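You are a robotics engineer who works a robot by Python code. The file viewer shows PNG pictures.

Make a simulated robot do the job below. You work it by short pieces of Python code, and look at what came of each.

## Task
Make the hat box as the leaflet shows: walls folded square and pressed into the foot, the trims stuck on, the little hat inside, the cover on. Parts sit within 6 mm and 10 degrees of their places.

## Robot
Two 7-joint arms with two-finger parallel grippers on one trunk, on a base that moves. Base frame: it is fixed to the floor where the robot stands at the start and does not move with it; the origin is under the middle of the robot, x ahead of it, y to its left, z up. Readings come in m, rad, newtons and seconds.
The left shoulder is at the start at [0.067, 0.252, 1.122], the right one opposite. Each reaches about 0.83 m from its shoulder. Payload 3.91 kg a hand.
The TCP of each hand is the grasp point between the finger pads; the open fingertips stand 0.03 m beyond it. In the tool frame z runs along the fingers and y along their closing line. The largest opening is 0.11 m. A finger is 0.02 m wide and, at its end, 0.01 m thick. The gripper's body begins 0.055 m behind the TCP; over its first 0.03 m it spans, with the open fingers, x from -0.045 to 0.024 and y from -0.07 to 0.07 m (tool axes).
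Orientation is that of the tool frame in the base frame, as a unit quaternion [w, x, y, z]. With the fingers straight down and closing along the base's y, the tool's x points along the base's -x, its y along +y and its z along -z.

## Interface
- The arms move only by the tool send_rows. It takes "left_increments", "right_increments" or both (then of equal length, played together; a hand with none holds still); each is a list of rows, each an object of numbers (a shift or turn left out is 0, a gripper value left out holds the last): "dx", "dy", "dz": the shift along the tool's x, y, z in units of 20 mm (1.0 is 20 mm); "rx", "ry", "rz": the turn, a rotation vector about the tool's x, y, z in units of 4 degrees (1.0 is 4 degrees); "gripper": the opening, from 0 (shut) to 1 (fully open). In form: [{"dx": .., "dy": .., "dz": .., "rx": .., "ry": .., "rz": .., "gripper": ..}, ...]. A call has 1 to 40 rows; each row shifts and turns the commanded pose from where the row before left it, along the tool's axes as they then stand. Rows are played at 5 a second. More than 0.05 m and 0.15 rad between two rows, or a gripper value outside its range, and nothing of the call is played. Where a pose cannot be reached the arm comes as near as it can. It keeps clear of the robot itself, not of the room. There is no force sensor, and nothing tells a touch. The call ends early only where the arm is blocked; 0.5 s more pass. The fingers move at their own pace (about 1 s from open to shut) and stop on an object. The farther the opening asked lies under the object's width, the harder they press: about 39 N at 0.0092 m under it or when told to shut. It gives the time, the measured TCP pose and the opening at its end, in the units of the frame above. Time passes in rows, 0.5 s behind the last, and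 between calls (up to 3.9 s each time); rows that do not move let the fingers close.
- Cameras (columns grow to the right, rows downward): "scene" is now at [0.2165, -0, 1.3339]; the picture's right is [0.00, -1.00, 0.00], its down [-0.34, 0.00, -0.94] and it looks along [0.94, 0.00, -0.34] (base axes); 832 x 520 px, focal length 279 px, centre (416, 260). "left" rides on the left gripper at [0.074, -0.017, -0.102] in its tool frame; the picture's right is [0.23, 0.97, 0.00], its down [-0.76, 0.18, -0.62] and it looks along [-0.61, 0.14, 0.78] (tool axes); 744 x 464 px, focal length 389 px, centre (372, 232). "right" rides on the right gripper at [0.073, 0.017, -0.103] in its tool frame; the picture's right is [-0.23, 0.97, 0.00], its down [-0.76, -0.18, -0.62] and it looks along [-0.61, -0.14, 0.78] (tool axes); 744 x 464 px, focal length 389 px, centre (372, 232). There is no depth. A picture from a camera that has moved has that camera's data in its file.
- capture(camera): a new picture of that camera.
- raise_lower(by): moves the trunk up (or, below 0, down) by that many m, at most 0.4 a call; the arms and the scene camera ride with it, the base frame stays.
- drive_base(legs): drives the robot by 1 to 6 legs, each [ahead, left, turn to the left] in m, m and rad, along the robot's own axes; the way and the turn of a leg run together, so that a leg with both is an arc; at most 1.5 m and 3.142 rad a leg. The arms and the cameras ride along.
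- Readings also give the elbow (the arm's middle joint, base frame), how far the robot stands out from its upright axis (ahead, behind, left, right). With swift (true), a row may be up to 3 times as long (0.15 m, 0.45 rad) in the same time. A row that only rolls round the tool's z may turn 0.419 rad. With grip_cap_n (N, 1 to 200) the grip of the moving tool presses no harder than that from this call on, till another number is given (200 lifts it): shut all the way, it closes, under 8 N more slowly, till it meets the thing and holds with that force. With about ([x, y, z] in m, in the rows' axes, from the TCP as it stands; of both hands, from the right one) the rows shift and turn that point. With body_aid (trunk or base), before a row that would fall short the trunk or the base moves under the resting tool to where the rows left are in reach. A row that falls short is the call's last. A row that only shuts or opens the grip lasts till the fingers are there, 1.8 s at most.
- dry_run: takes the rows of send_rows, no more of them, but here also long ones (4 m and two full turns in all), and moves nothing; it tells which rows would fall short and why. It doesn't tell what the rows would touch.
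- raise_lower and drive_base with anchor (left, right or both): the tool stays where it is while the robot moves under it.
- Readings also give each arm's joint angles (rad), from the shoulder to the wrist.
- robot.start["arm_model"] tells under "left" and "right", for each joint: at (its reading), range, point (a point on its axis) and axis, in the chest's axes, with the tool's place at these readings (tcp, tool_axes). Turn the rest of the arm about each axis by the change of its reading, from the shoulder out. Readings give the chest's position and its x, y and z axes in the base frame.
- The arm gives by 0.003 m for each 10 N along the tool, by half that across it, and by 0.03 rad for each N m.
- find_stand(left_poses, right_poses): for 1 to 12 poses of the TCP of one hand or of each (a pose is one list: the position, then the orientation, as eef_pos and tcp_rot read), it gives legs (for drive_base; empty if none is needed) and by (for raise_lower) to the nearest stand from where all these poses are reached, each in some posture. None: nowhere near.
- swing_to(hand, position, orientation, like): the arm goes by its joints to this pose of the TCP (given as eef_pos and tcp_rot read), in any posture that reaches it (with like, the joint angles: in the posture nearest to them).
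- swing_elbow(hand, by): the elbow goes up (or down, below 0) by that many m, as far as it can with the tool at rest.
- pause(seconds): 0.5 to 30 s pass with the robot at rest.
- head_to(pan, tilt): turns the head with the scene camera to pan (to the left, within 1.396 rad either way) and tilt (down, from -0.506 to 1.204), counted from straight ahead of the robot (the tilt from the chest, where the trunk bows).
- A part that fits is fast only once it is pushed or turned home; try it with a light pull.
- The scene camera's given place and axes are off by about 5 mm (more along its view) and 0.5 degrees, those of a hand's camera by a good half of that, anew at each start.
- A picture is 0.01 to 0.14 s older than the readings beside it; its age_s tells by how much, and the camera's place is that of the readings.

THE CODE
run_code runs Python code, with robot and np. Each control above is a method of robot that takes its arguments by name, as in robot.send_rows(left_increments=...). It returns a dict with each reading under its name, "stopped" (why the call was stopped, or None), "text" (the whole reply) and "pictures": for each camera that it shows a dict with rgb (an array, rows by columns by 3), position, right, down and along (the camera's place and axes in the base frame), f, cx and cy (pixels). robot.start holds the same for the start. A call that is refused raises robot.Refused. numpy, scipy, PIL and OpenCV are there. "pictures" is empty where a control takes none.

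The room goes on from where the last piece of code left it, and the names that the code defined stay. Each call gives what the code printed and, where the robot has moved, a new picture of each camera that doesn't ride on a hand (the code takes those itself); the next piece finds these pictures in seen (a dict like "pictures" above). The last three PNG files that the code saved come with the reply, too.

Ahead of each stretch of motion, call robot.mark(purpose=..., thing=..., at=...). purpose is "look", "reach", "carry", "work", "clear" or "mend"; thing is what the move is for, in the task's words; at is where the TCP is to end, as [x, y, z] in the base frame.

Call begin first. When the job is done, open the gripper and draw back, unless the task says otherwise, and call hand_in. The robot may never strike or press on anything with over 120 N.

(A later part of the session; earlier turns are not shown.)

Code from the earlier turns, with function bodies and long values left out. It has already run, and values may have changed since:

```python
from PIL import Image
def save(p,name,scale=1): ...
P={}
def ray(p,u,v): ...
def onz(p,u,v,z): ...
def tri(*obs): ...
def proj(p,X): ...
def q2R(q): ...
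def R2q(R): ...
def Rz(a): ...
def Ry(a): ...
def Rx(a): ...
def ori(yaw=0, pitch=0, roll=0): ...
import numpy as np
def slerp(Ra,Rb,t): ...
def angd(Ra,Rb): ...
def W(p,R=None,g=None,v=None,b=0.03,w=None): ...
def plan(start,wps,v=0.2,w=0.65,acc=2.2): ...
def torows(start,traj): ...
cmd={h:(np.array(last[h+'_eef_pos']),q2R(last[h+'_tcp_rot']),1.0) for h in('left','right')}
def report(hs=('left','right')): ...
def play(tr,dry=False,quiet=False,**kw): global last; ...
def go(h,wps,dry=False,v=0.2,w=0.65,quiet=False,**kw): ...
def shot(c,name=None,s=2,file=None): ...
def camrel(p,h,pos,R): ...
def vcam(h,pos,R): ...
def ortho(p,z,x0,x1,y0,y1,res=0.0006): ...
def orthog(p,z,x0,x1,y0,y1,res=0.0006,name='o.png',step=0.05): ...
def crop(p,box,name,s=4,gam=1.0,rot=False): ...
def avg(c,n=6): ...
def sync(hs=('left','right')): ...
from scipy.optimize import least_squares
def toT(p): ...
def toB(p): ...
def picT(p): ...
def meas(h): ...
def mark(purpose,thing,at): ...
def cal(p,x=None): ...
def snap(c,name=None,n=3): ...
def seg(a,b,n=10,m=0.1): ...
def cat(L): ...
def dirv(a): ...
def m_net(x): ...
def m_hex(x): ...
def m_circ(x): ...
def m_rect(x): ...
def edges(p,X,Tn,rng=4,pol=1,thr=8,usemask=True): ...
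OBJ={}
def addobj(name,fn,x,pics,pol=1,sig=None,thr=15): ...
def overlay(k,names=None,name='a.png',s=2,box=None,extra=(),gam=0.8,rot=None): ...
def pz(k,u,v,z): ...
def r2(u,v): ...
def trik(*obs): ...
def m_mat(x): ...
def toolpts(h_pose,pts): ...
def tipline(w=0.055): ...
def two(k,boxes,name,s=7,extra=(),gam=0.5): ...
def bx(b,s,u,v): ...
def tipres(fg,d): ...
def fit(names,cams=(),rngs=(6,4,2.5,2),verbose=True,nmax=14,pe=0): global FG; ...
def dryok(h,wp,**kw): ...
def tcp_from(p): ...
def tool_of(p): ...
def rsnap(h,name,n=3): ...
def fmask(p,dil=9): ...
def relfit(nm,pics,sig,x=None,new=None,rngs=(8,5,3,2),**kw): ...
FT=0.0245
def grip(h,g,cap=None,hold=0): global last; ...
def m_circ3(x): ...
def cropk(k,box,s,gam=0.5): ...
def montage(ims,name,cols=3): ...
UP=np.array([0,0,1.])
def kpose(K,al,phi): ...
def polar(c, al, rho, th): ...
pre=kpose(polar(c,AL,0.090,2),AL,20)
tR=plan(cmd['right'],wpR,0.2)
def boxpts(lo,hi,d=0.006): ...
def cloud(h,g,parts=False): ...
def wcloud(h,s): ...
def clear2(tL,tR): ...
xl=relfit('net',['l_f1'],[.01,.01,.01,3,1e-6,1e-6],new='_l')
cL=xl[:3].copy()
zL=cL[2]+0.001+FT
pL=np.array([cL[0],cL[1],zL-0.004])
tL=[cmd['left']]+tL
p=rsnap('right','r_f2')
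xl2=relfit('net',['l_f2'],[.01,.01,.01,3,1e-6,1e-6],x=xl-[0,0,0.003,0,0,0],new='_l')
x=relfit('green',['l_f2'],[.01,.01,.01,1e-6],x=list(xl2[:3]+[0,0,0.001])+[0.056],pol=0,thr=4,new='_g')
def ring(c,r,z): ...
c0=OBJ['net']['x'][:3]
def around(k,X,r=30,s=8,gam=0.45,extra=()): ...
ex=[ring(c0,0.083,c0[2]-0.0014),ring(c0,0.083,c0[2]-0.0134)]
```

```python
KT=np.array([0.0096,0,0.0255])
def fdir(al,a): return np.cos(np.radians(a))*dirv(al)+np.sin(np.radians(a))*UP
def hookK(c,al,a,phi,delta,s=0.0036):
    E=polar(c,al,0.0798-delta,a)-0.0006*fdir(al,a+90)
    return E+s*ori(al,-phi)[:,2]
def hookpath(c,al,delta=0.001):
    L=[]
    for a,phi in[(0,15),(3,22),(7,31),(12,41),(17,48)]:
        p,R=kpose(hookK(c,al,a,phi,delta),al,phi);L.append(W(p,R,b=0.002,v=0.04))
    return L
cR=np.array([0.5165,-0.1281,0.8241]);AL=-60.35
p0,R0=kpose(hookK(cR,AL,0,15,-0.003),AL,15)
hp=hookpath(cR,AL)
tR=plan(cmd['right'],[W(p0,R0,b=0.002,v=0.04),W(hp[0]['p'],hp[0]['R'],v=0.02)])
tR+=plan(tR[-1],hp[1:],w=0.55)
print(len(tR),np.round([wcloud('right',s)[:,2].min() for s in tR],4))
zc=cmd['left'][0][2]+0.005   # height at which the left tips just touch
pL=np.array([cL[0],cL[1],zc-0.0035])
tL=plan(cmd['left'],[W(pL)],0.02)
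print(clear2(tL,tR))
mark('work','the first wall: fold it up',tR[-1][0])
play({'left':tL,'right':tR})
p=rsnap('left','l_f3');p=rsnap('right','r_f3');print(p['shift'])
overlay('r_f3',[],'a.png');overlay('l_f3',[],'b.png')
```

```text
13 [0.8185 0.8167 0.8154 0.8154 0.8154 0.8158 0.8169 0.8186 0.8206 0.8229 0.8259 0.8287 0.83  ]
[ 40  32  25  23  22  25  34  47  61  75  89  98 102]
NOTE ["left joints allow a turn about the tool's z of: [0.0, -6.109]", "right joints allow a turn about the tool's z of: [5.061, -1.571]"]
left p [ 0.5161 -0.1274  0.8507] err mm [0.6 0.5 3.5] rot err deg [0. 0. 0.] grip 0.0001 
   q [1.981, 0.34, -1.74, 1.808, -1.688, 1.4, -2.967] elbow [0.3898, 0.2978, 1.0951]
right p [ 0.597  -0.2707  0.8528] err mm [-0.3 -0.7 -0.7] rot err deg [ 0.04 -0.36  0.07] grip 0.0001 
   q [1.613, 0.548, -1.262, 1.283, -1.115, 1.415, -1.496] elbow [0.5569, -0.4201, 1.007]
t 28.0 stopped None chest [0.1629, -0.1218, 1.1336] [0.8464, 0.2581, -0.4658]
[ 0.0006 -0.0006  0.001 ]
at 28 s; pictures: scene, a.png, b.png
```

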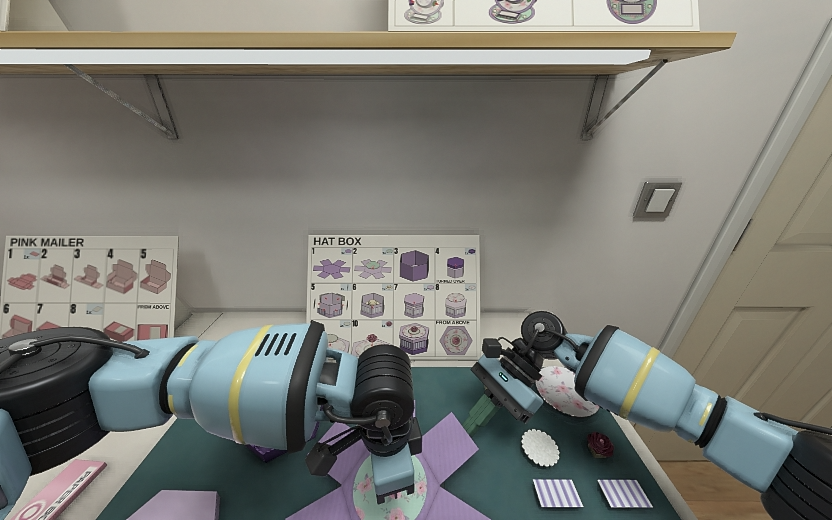

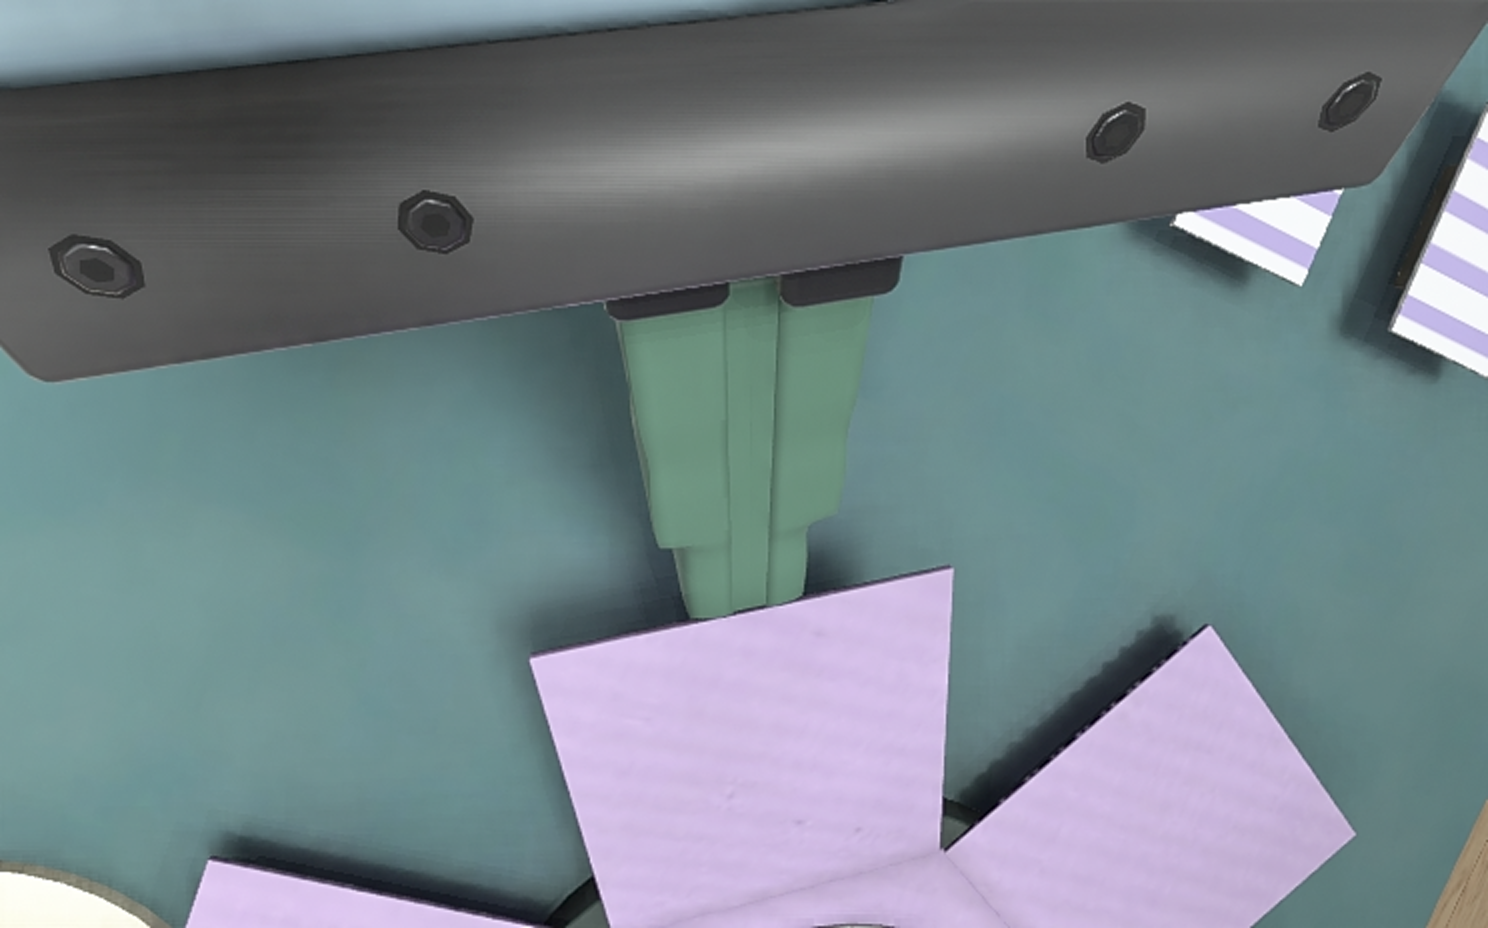

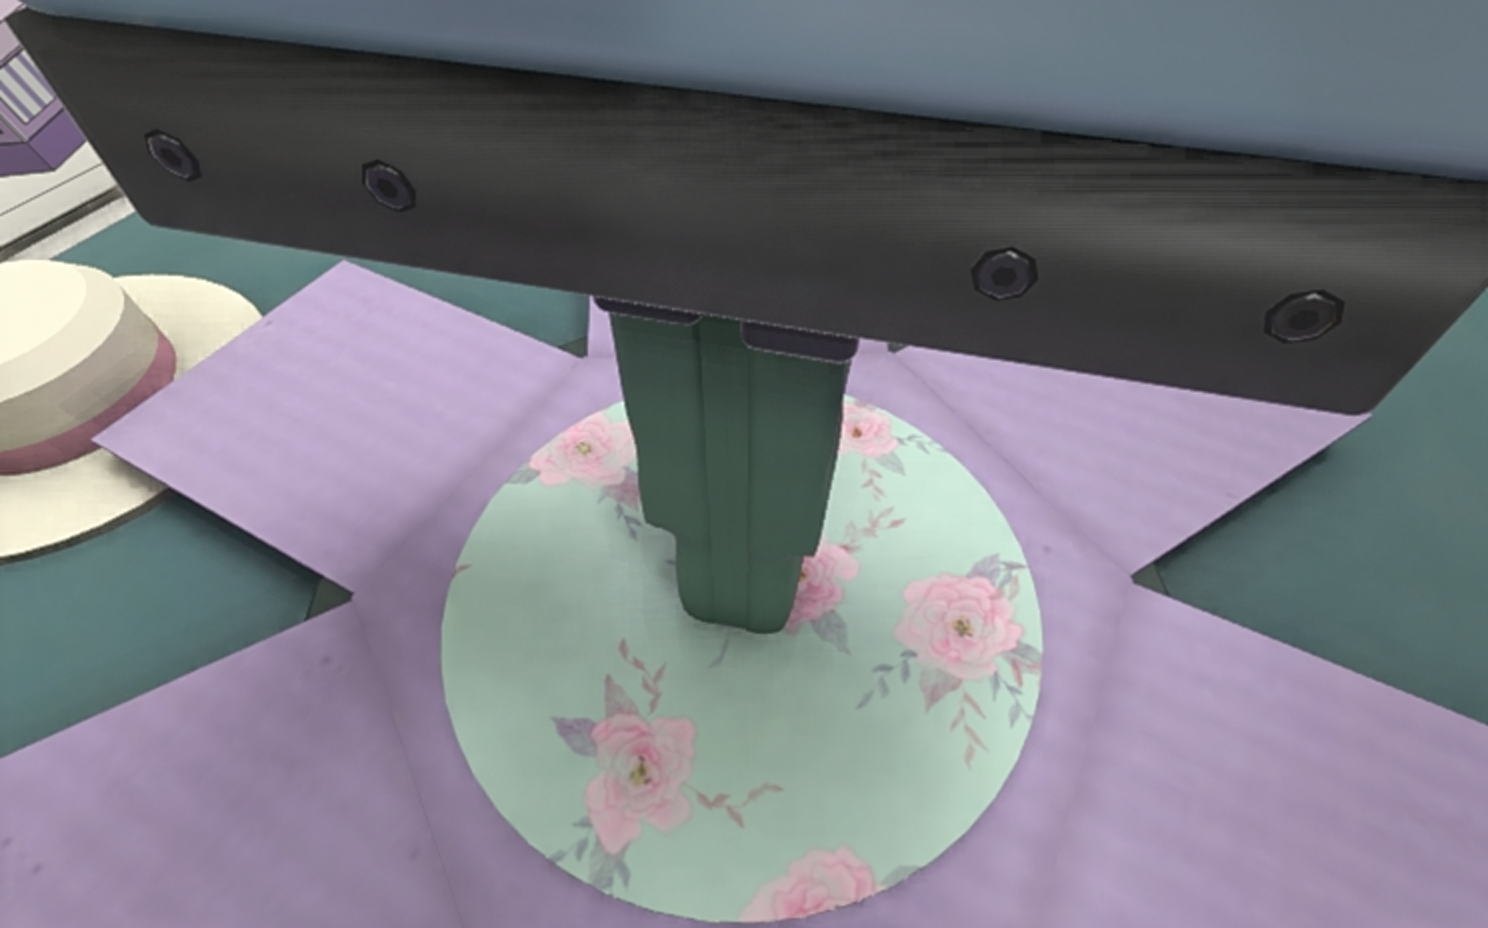

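```python
def phiof(a): return float(np.interp(a,[17,40,80,110],[48,56,62,66]))
def pushW(c,al,a,rho,**kw):
    K=polar(c,al,rho,a)-0.0006*fdir(al,a+90);p,R=kpose(K,al,phiof(a));return W(p,R,**kw)
def foldpath(c,al,amax,v=0.09):
    L=[pushW(c,al,26,0.066,b=0.005,v=v),pushW(c,al,40,0.058,b=0.005,v=v)]
    for a in list(np.arange(52,amax-5,12))+[amax]:L.append(pushW(c,al,a,0.056,b=0.005,v=v))
    return L
def m_flap(x):
    c=x[:3];al,a=x[3],x[4];t=dirv(al+90)*0.0368
    A=polar(c,al,0.006,a);B=polar(c,al,0.0799,a)
    return cat([seg(A-t,B-t,14,0.05),seg(B-t,B+t,14,0.05),seg(B+t,A+t,14,0.05)])
tR=plan(cmd['right'],foldpath(cR,AL,100));print(clear2([cmd['left']],tR))
mark('work','the first wall: fold it up',tR[-1][0])
play({'right':tR})
p=rsnap('left','l_f4');p=rsnap('right','r_f4');snap('scene','s_f4')
overlay('r_f4',[],'a.png',extra=[m_flap(list(cR)+[AL,100])[0]]);overlay('l_f4',[],'b.png')
```

```text
[100  90  74  59  44  31  26  24]
NOTE ["right joints allow a turn about the tool's z of: [5.236, -1.571]"]
right p [ 0.5562 -0.2012  0.8819] err mm [-1.4 -1.   0.9] rot err deg [ 0.07 -0.25  0.02] grip 0.0001 
   q [1.501, 0.485, -1.171, 1.367, -0.955, 1.339, -1.452] elbow [0.5467, -0.4062, 0.9714]
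t 30.1 stopped None chest [0.1629, -0.1218, 1.1336] [0.8464, 0.2581, -0.4658]
at 30 s; pictures: scene, a.png, b.png
```

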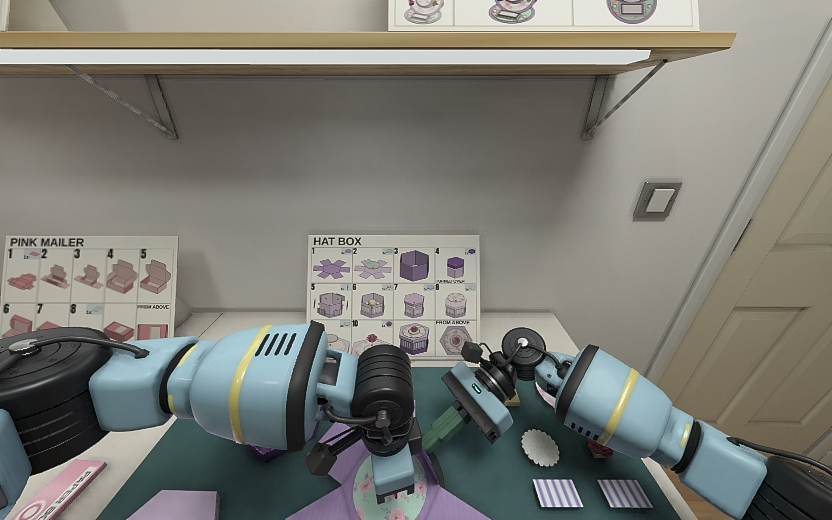

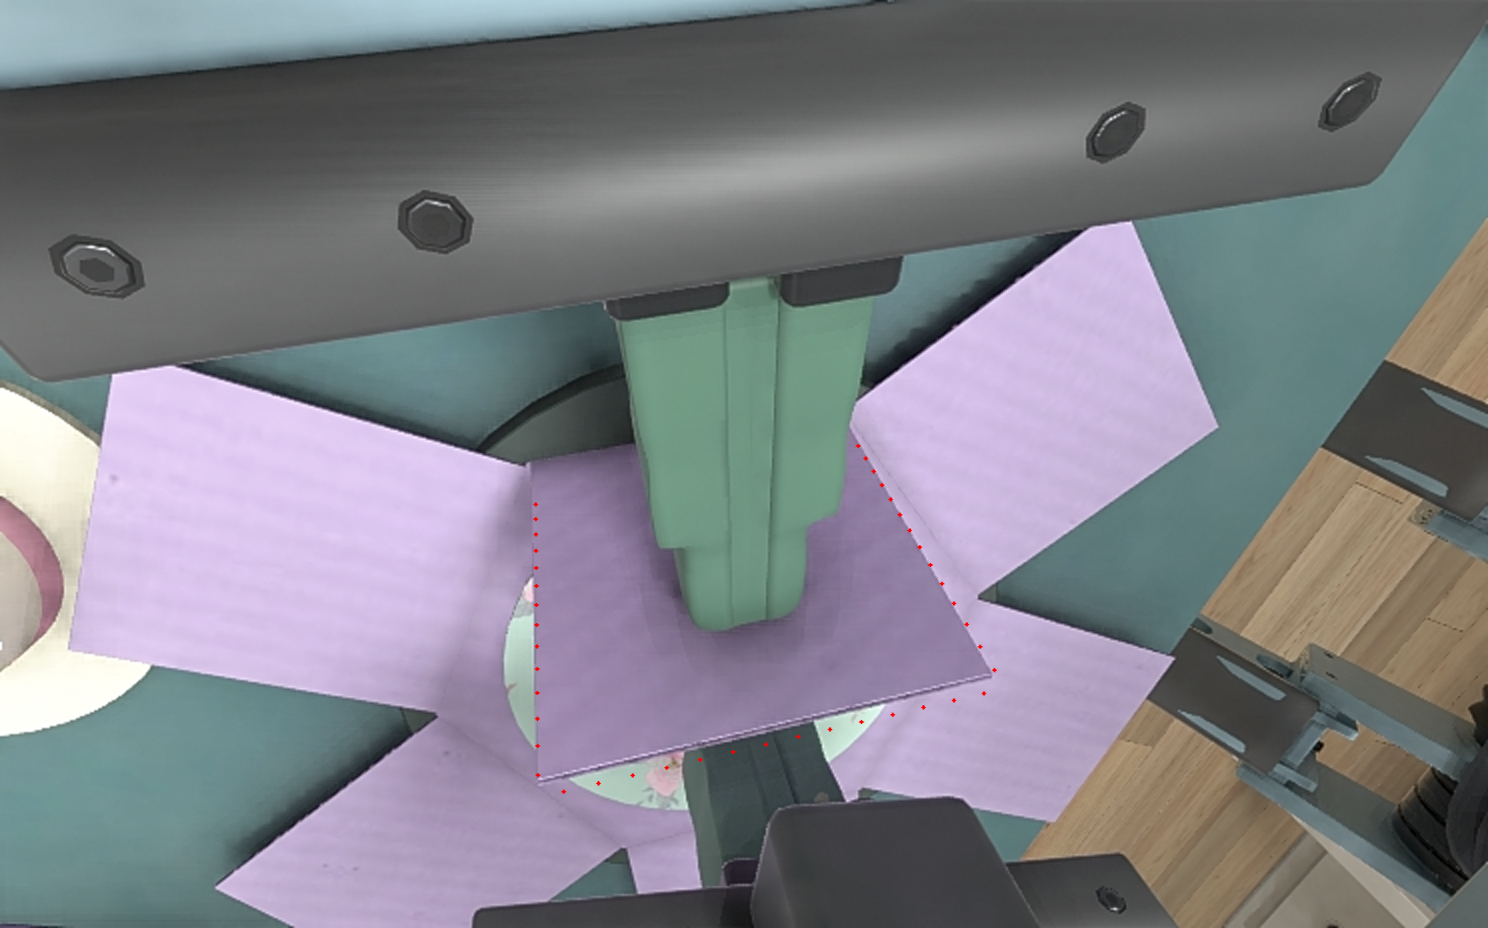

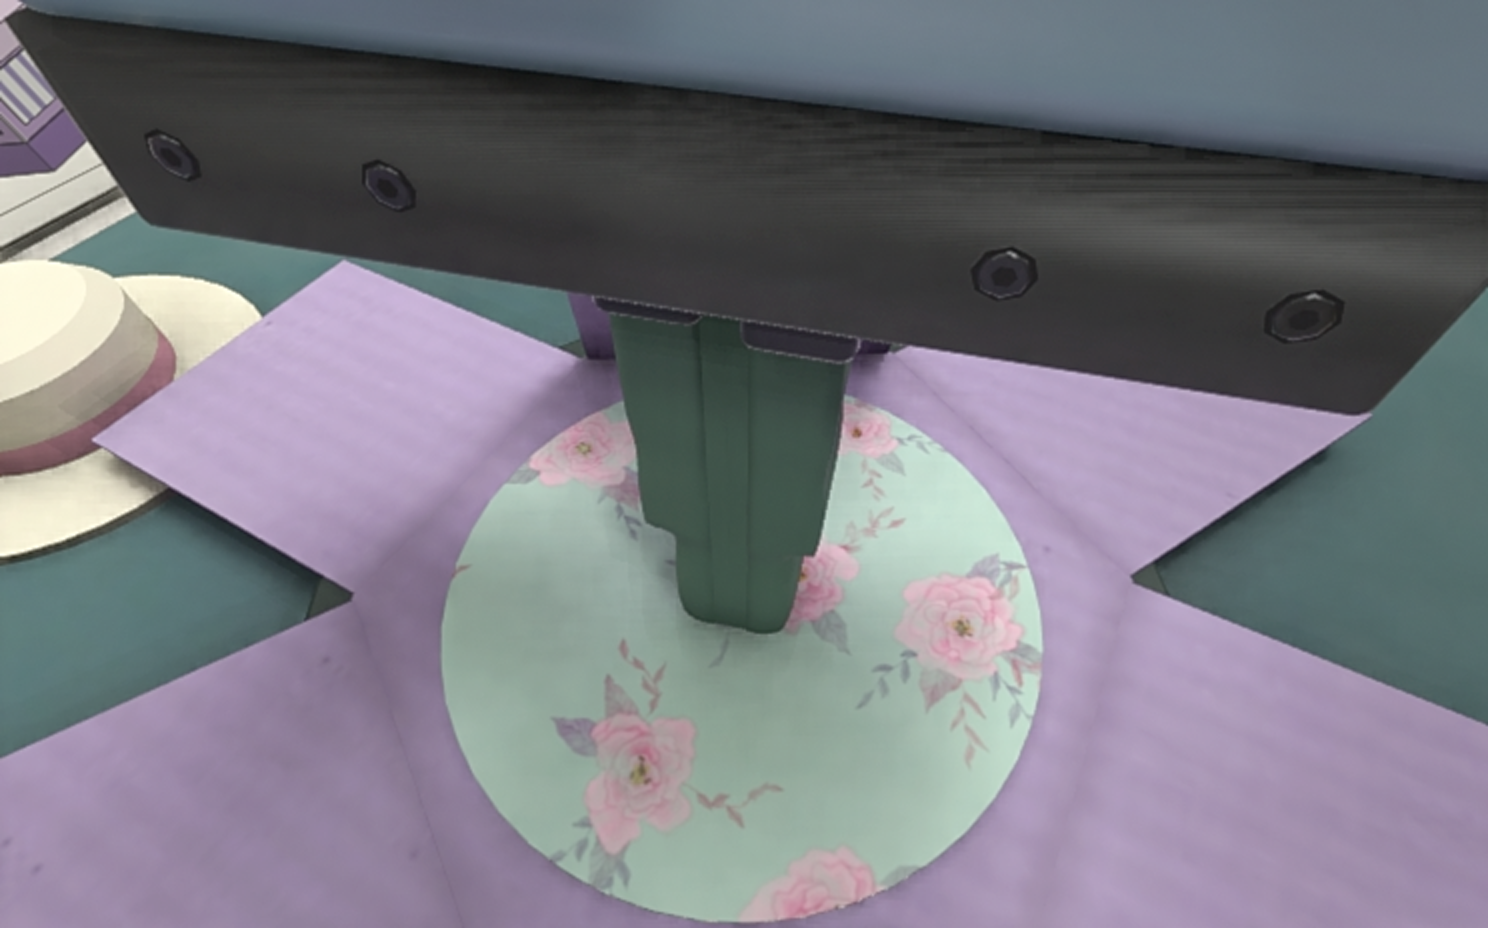

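```python
addobj('flap',m_flap,list(cR)+[AL,99],[],pol=0,thr=6)
def flapang(k,c,al,a0=None,show=True):
    if a0 is None:
        best=[]
        for a in np.arange(0,125,1.0):
            X,Tn=m_flap(list(c)+[al,a]);i,e,n=edges(P[k],X,Tn,1.5,0,6);best.append((len(i),a))
        a0=max(best)[1]
    return relfit('flap',[k],[.001,.001,.0005,1,20],x=list(c)+[al,a0],new='_f',rngs=(4,3,2))
flapang('r_f4',cR,AL,98)
wb=pushW(cR,AL,62,0.060)
mark('clear','the first wall',wb['p'])
go('right',[wb],v=0.1)
p=rsnap('right','r_f5');flapang('r_f5',cR,AL)
overlay('r_f5',['_f'],'a.png')
```

```text
_f [  0.5185  -0.1301   0.8221 -60.7747 101.8206] r_f4:39/0.22
NOTE ["right joints allow a turn about the tool's z of: [5.236, -1.571]"]
right p [ 0.5743 -0.2334  0.8809] err mm [-1.9 -0.5 -0.1] rot err deg [-0.03  0.23  0.09] grip 0.0001 
   q [1.55, 0.52, -1.182, 1.326, -0.993, 1.401, -1.461] elbow [0.552, -0.4129, 0.9886]
t 31.2 stopped None chest [0.1629, -0.1218, 1.1336] [0.8464, 0.2581, -0.4658]
_f [  0.5177  -0.1315   0.8251 -59.4709  85.6527] r_f5:17/0.51
at 31 s; pictures: scene, a.png
```

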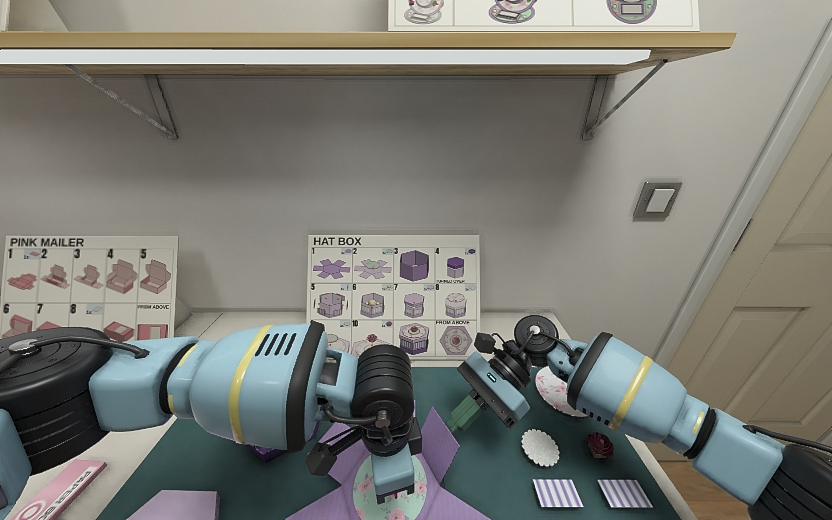

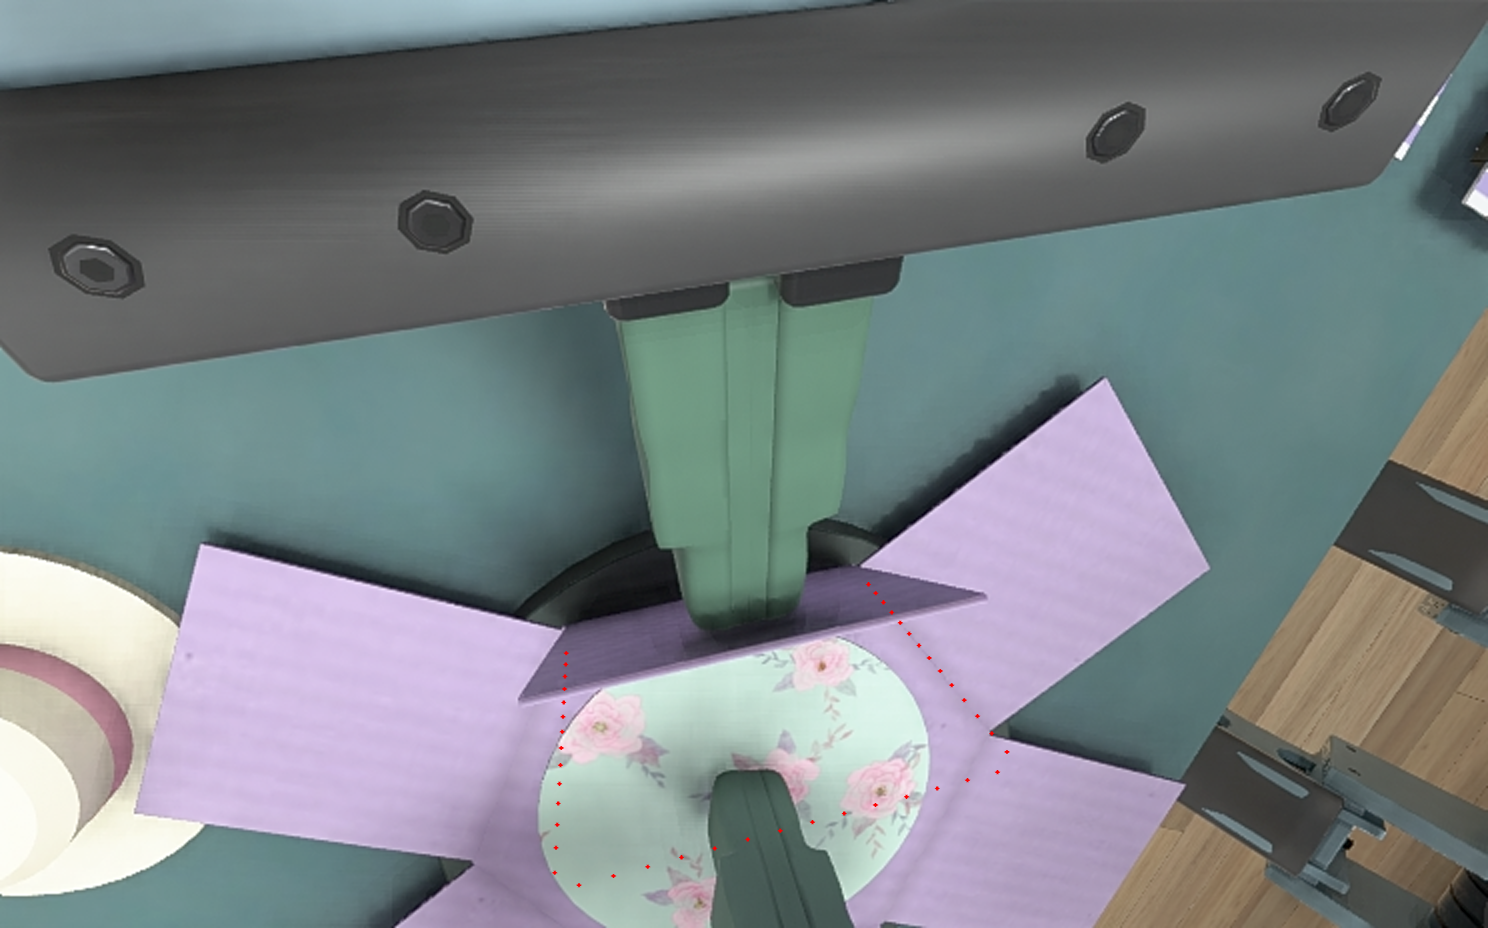

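```python
flapang('r_f5',cR,AL,62)
wb=pushW(cR,AL,35,0.062)
mark('clear','the first wall',wb['p'])
go('right',[pushW(cR,AL,48,0.061,b=0.01),wb],v=0.08)
p=rsnap('right','r_f6')
overlay('r_f6',[],'a.png',extra=[m_flap(list(cR)+[AL,a])[0][14:28] for a in(40,50,60)])
```

```text
_f [  0.5191  -0.1322   0.8247 -60.1916  65.9421] r_f5:39/0.11
NOTE ["right joints allow a turn about the tool's z of: [5.061, -1.571]"]
right p [ 0.5859 -0.253   0.8658] err mm [-1.  -1.1  0.1] rot err deg [-0.15  0.15 -0.05] grip 0.0001 
   q [1.573, 0.531, -1.208, 1.293, -1.051, 1.422, -1.482] elbow [0.5523, -0.419, 0.9939]
t 32.2 stopped None chest [0.1629, -0.1218, 1.1336] [0.8464, 0.2581, -0.4658]
at 32 s; pictures: scene, a.png
```

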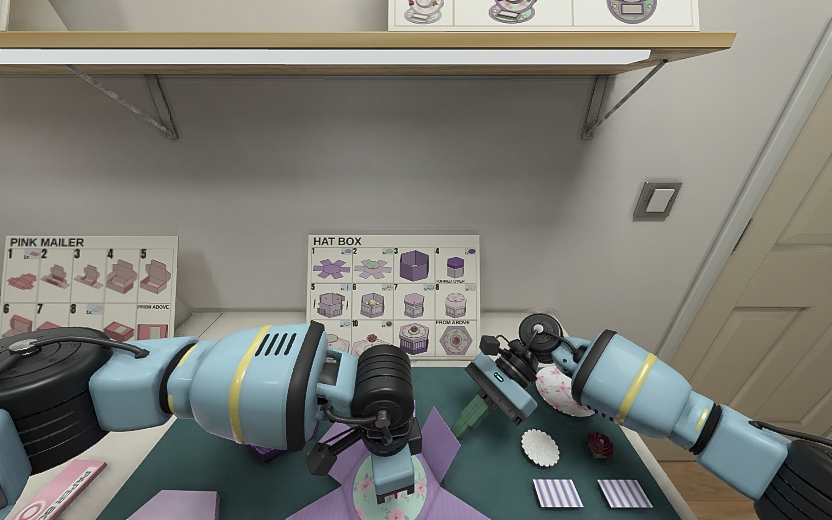

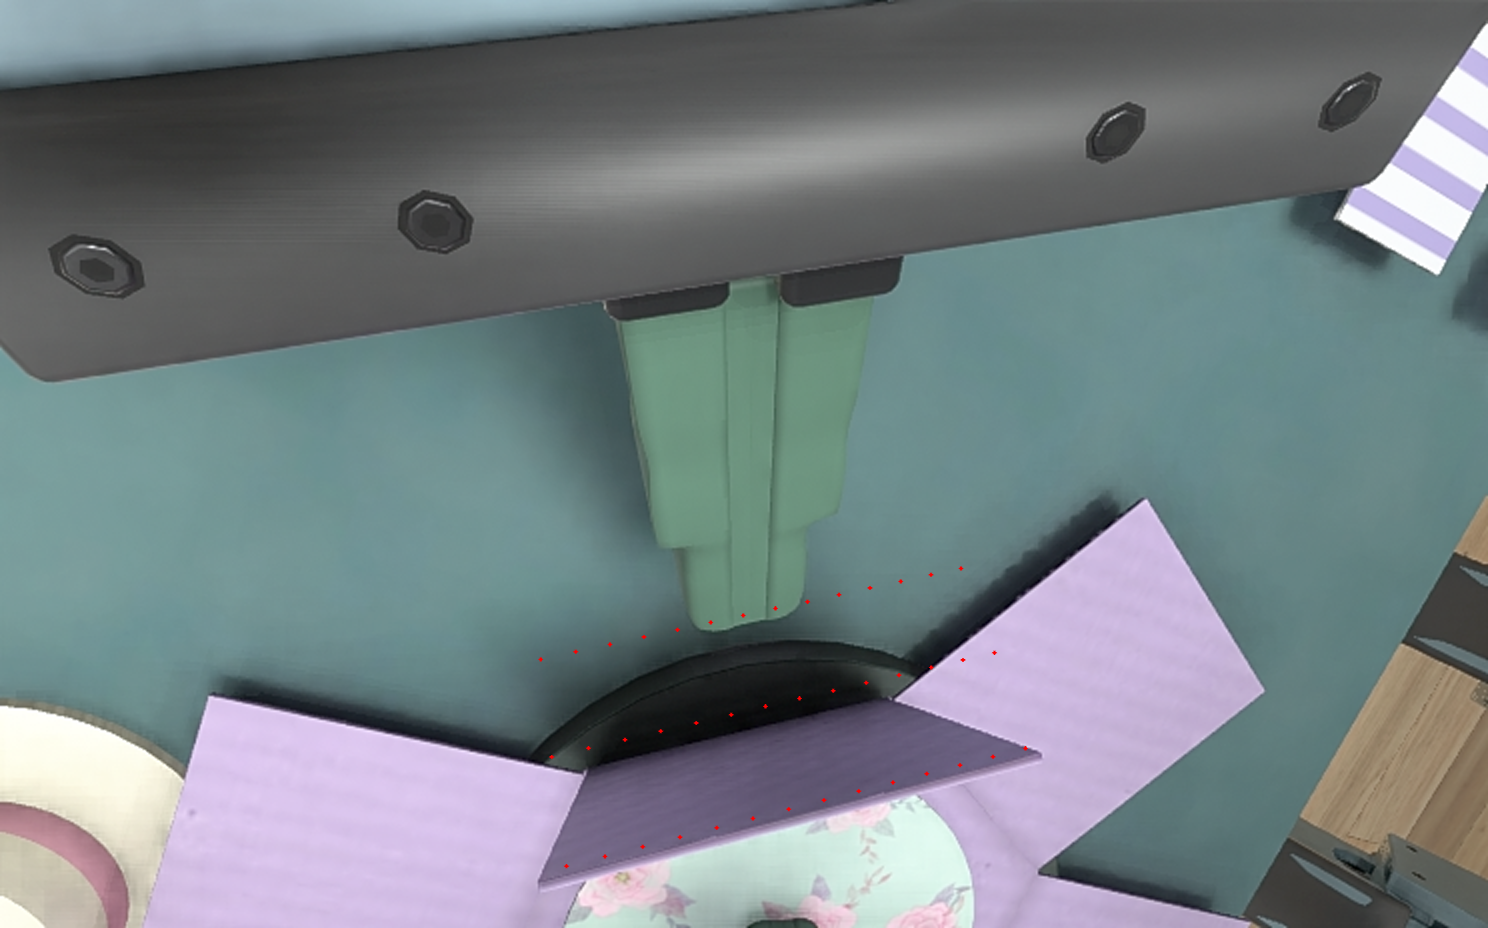

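```python
def m_net5(x):
    X,T=m_net(x);keep=np.ones(len(X),bool);keep[150:180]=False;return X[keep],T[keep]
for k in('r_f3','r_f4','r_f5','r_f6'):
    relfit('net',[k],[.01,.01,.01,3,1e-6,1e-6],x=list(cR)+[-.35,.1449,.0369],fn=m_net5,new='_n'+k,rngs=(4,3,2))
# corners of the folded flap (2x rotated views): hinge left/right, top left/right
obs={'r_f6':[(585,771),(891,698),(539,886),(1041,755)],'r_f5':[(563,628),(862,566),(519,700),(987,596)],'r_f4':[(529,463),None,(539,779),(991,675)],'r_f3':[None,(941,849),(531,657),(952,568)]}
def resf(x):
    rh,zh,Lf,hw=x[:4];R=[]
    for j,(k,pts) in enumerate(obs.items()):
        n=OBJ['_n'+k]['x'];al=n[3]-60;H=n[:3]+dirv(al)*rh+UP*zh;t=dirv(al+90)*hw;B=H+Lf*fdir(al,x[4+j])
        for X,uv in zip([H+t,H-t,B+t,B-t],pts):
            if uv:R.append(proj(cal(P[k]),X)-np.array(r2(*uv))+0.0)
    return np.concatenate(R)
s=least_squares(resf,[.065,0,.08,.0368,62,62,100,17],x_scale=[.001]*4+[1]*4);print(s.x,np.round(s.fun,1))
def m_foot(x):
    return m_hex(x)
addobj('foot',m_hex,[0.630,0.087,0.8355,29,0.0695],['left0','left1','left2','scene3','scene4'],pol=0,thr=8)
overlay('left2',['foot'],'a.png',8,(215,160,395,310));overlay('left1',['foot'],'b.png',8,(235,180,410,310))
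```

```text
_nr_f3 [ 0.5165 -0.1288  0.8246 -0.14    0.1449  0.0369] r_f3:11/0.04
_nr_f4 [ 0.518  -0.1304  0.8218 -0.1512  0.1449  0.0369] r_f4:96/0.27
_nr_f5 [ 0.5181 -0.1306  0.8222 -0.2196  0.1449  0.0369] r_f5:77/0.21
_nr_f6 [ 0.5169 -0.1282  0.8242 -0.1091  0.1449  0.0369] r_f6:15/0.12
[  0.0653  -0.0031   0.0794   0.0374  62.6342  66.9724 104.6421  18.5064] [-1.  -4.7  0.6 -4.   2.7 -0.8 -1.4  0.8 -0.9  3.5  5.6  2.6  1.1 -0.3  0.9 -0.   0.1  2.3  0.6  0.1  2.6  0.4  0.5 -1.7  2.3 -0.5  0.8  0.2]
at 32 s; pictures: a.png, b.png
```

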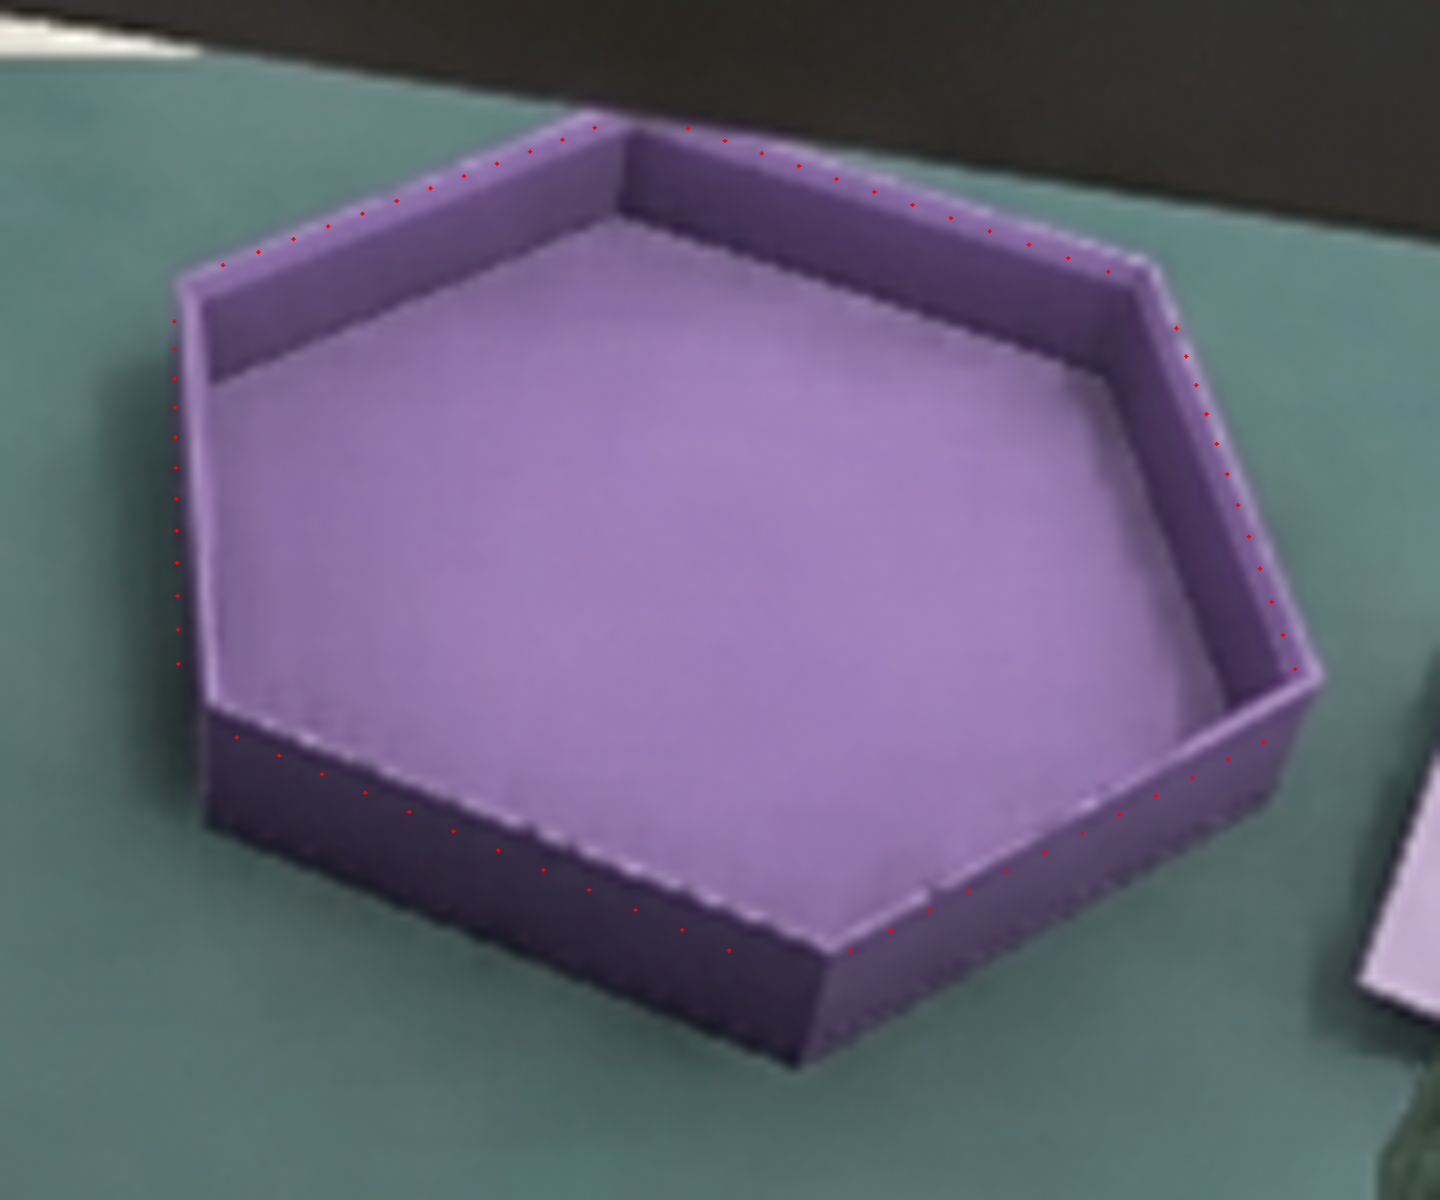

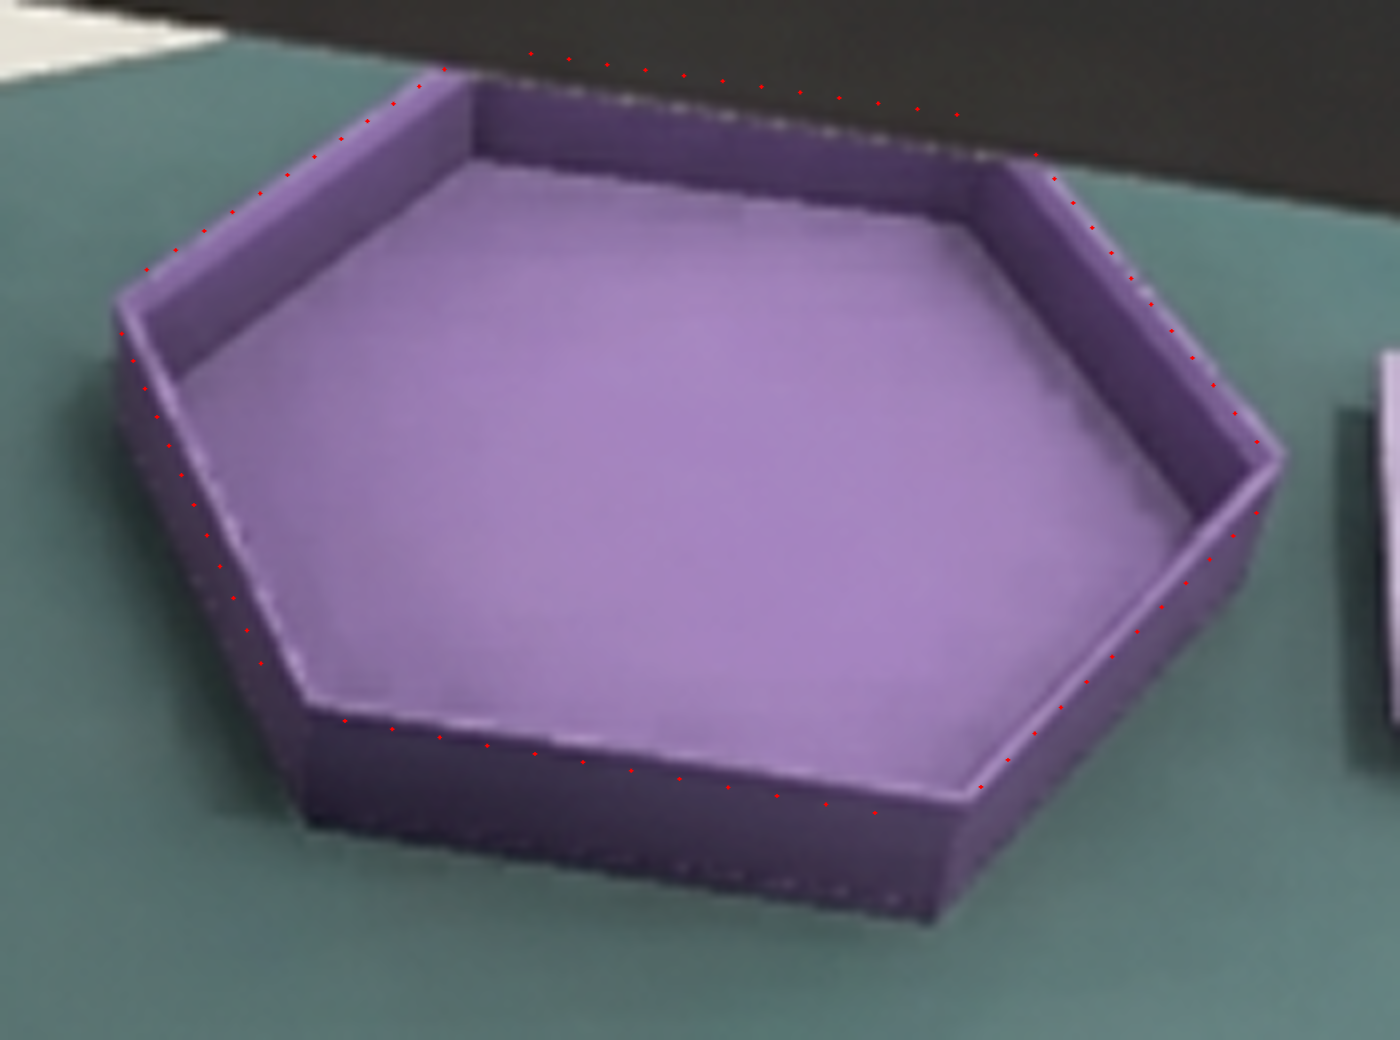

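```python
def phiof(a): return float(np.interp(a,[17,40,80,110],[48,56,62,64]))
def pushW(c,al,a,rho,**kw):
    phi=phiof(a);R=ori(al,-phi);nrm=fdir(al,a+90)
    lead=max(0,float((R@np.array([-0.0192,0,0]))@nrm))
    K=polar(c,al,rho,a)-(0.0006+lead)*nrm;p,R=kpose(K,al,phi);return W(p,R,**kw)
def foldpath(c,al,amax,v=0.11,a0=0):
    L=[pushW(c,al,26,0.066,b=0.005,v=v),pushW(c,al,40,0.060,b=0.005,v=v)] if a0<20 else []
    for a in list(np.arange(52,amax-5,12))+[amax]:L.append(pushW(c,al,a,0.060,b=0.005,v=v))
    return L
tR=plan(cmd['right'],foldpath(cR,AL,121,a0=40));print(clear2([cmd['left']],tR))
mark('work','the first wall: fold it past upright',tR[-1][0])
play({'right':tR})
p=rsnap('right','r_f7');p=rsnap('left','l_f7');snap('scene','s_f7')
overlay('r_f7',[],'a.png',extra=[m_flap(list(cR)+[AL,a])[0][14:28] for a in(110,120,130)])
```

```text
[74 62 44 28 20 18 18]
NOTE ["right joints allow a turn about the tool's z of: [5.236, -1.571]"]
right p [ 0.5464 -0.1845  0.8789] err mm [-1.3 -1.5  0.2] rot err deg [ 0.06  0.11 -0.11] grip 0.0001 
   q [1.501, 0.471, -1.194, 1.403, -0.974, 1.293, -1.417] elbow [0.5482, -0.3999, 0.9715]
t 34.0 stopped None chest [0.1619, -0.1215, 1.1345] [0.8469, 0.2582, -0.4648]
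at 34 s; pictures: scene, a.png
```

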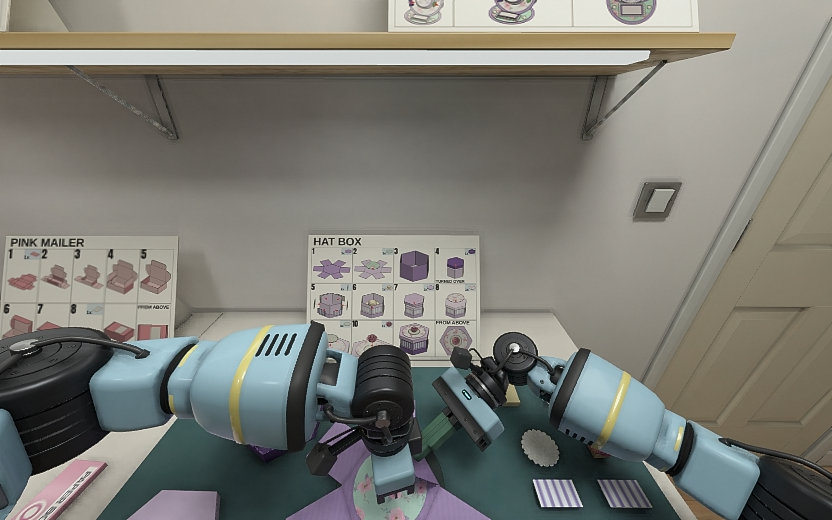

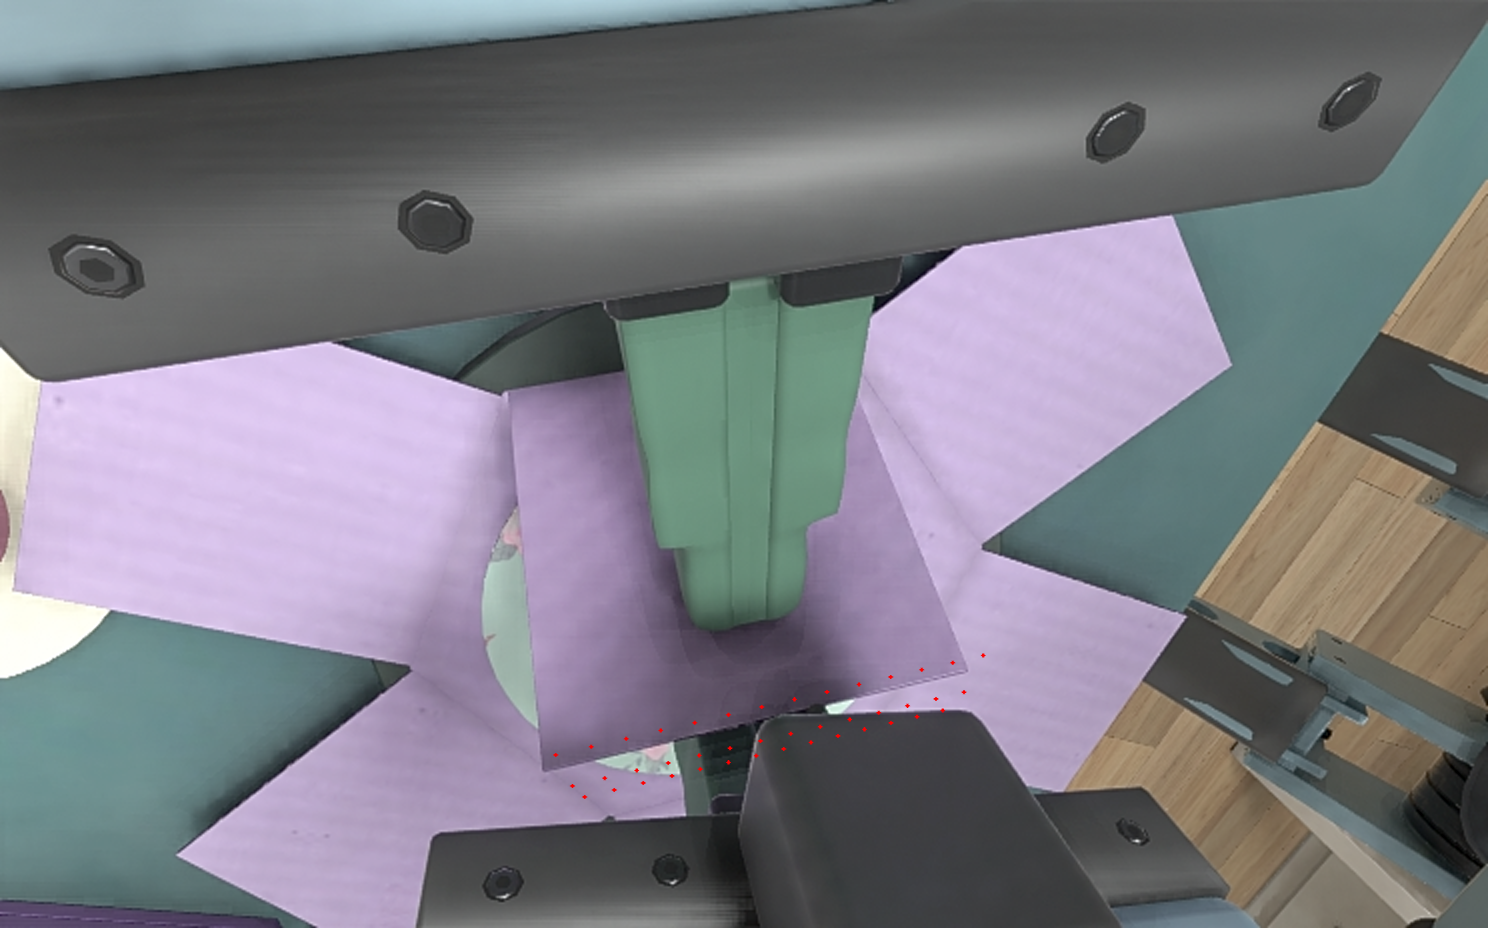

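```python
wb=pushW(cR,AL,55,0.064)
mark('clear','the first wall',wb['p'])
go('right',[pushW(cR,AL,90,0.058,b=0.02),wb],v=0.11)
p=rsnap('right','r_f8');snap('scene','s_f8')
overlay('r_f8',[],'a.png',extra=[m_flap(list(cR)+[AL,a])[0][14:28] for a in(70,80,90)])
```

```text
NOTE ["right joints allow a turn about the tool's z of: [5.236, -1.571]"]
right p [ 0.5788 -0.24    0.8806] err mm [-1.5  0.1 -0.2] rot err deg [ 0.07  0.09 -0.06] grip 0.0001 
   q [1.56, 0.527, -1.187, 1.312, -0.997, 1.414, -1.473] elbow [0.5546, -0.4162, 0.9923]
t 35.5 stopped None chest [0.162, -0.1215, 1.1345] [0.8469, 0.2582, -0.4648]
at 36 s; pictures: scene, a.png
```

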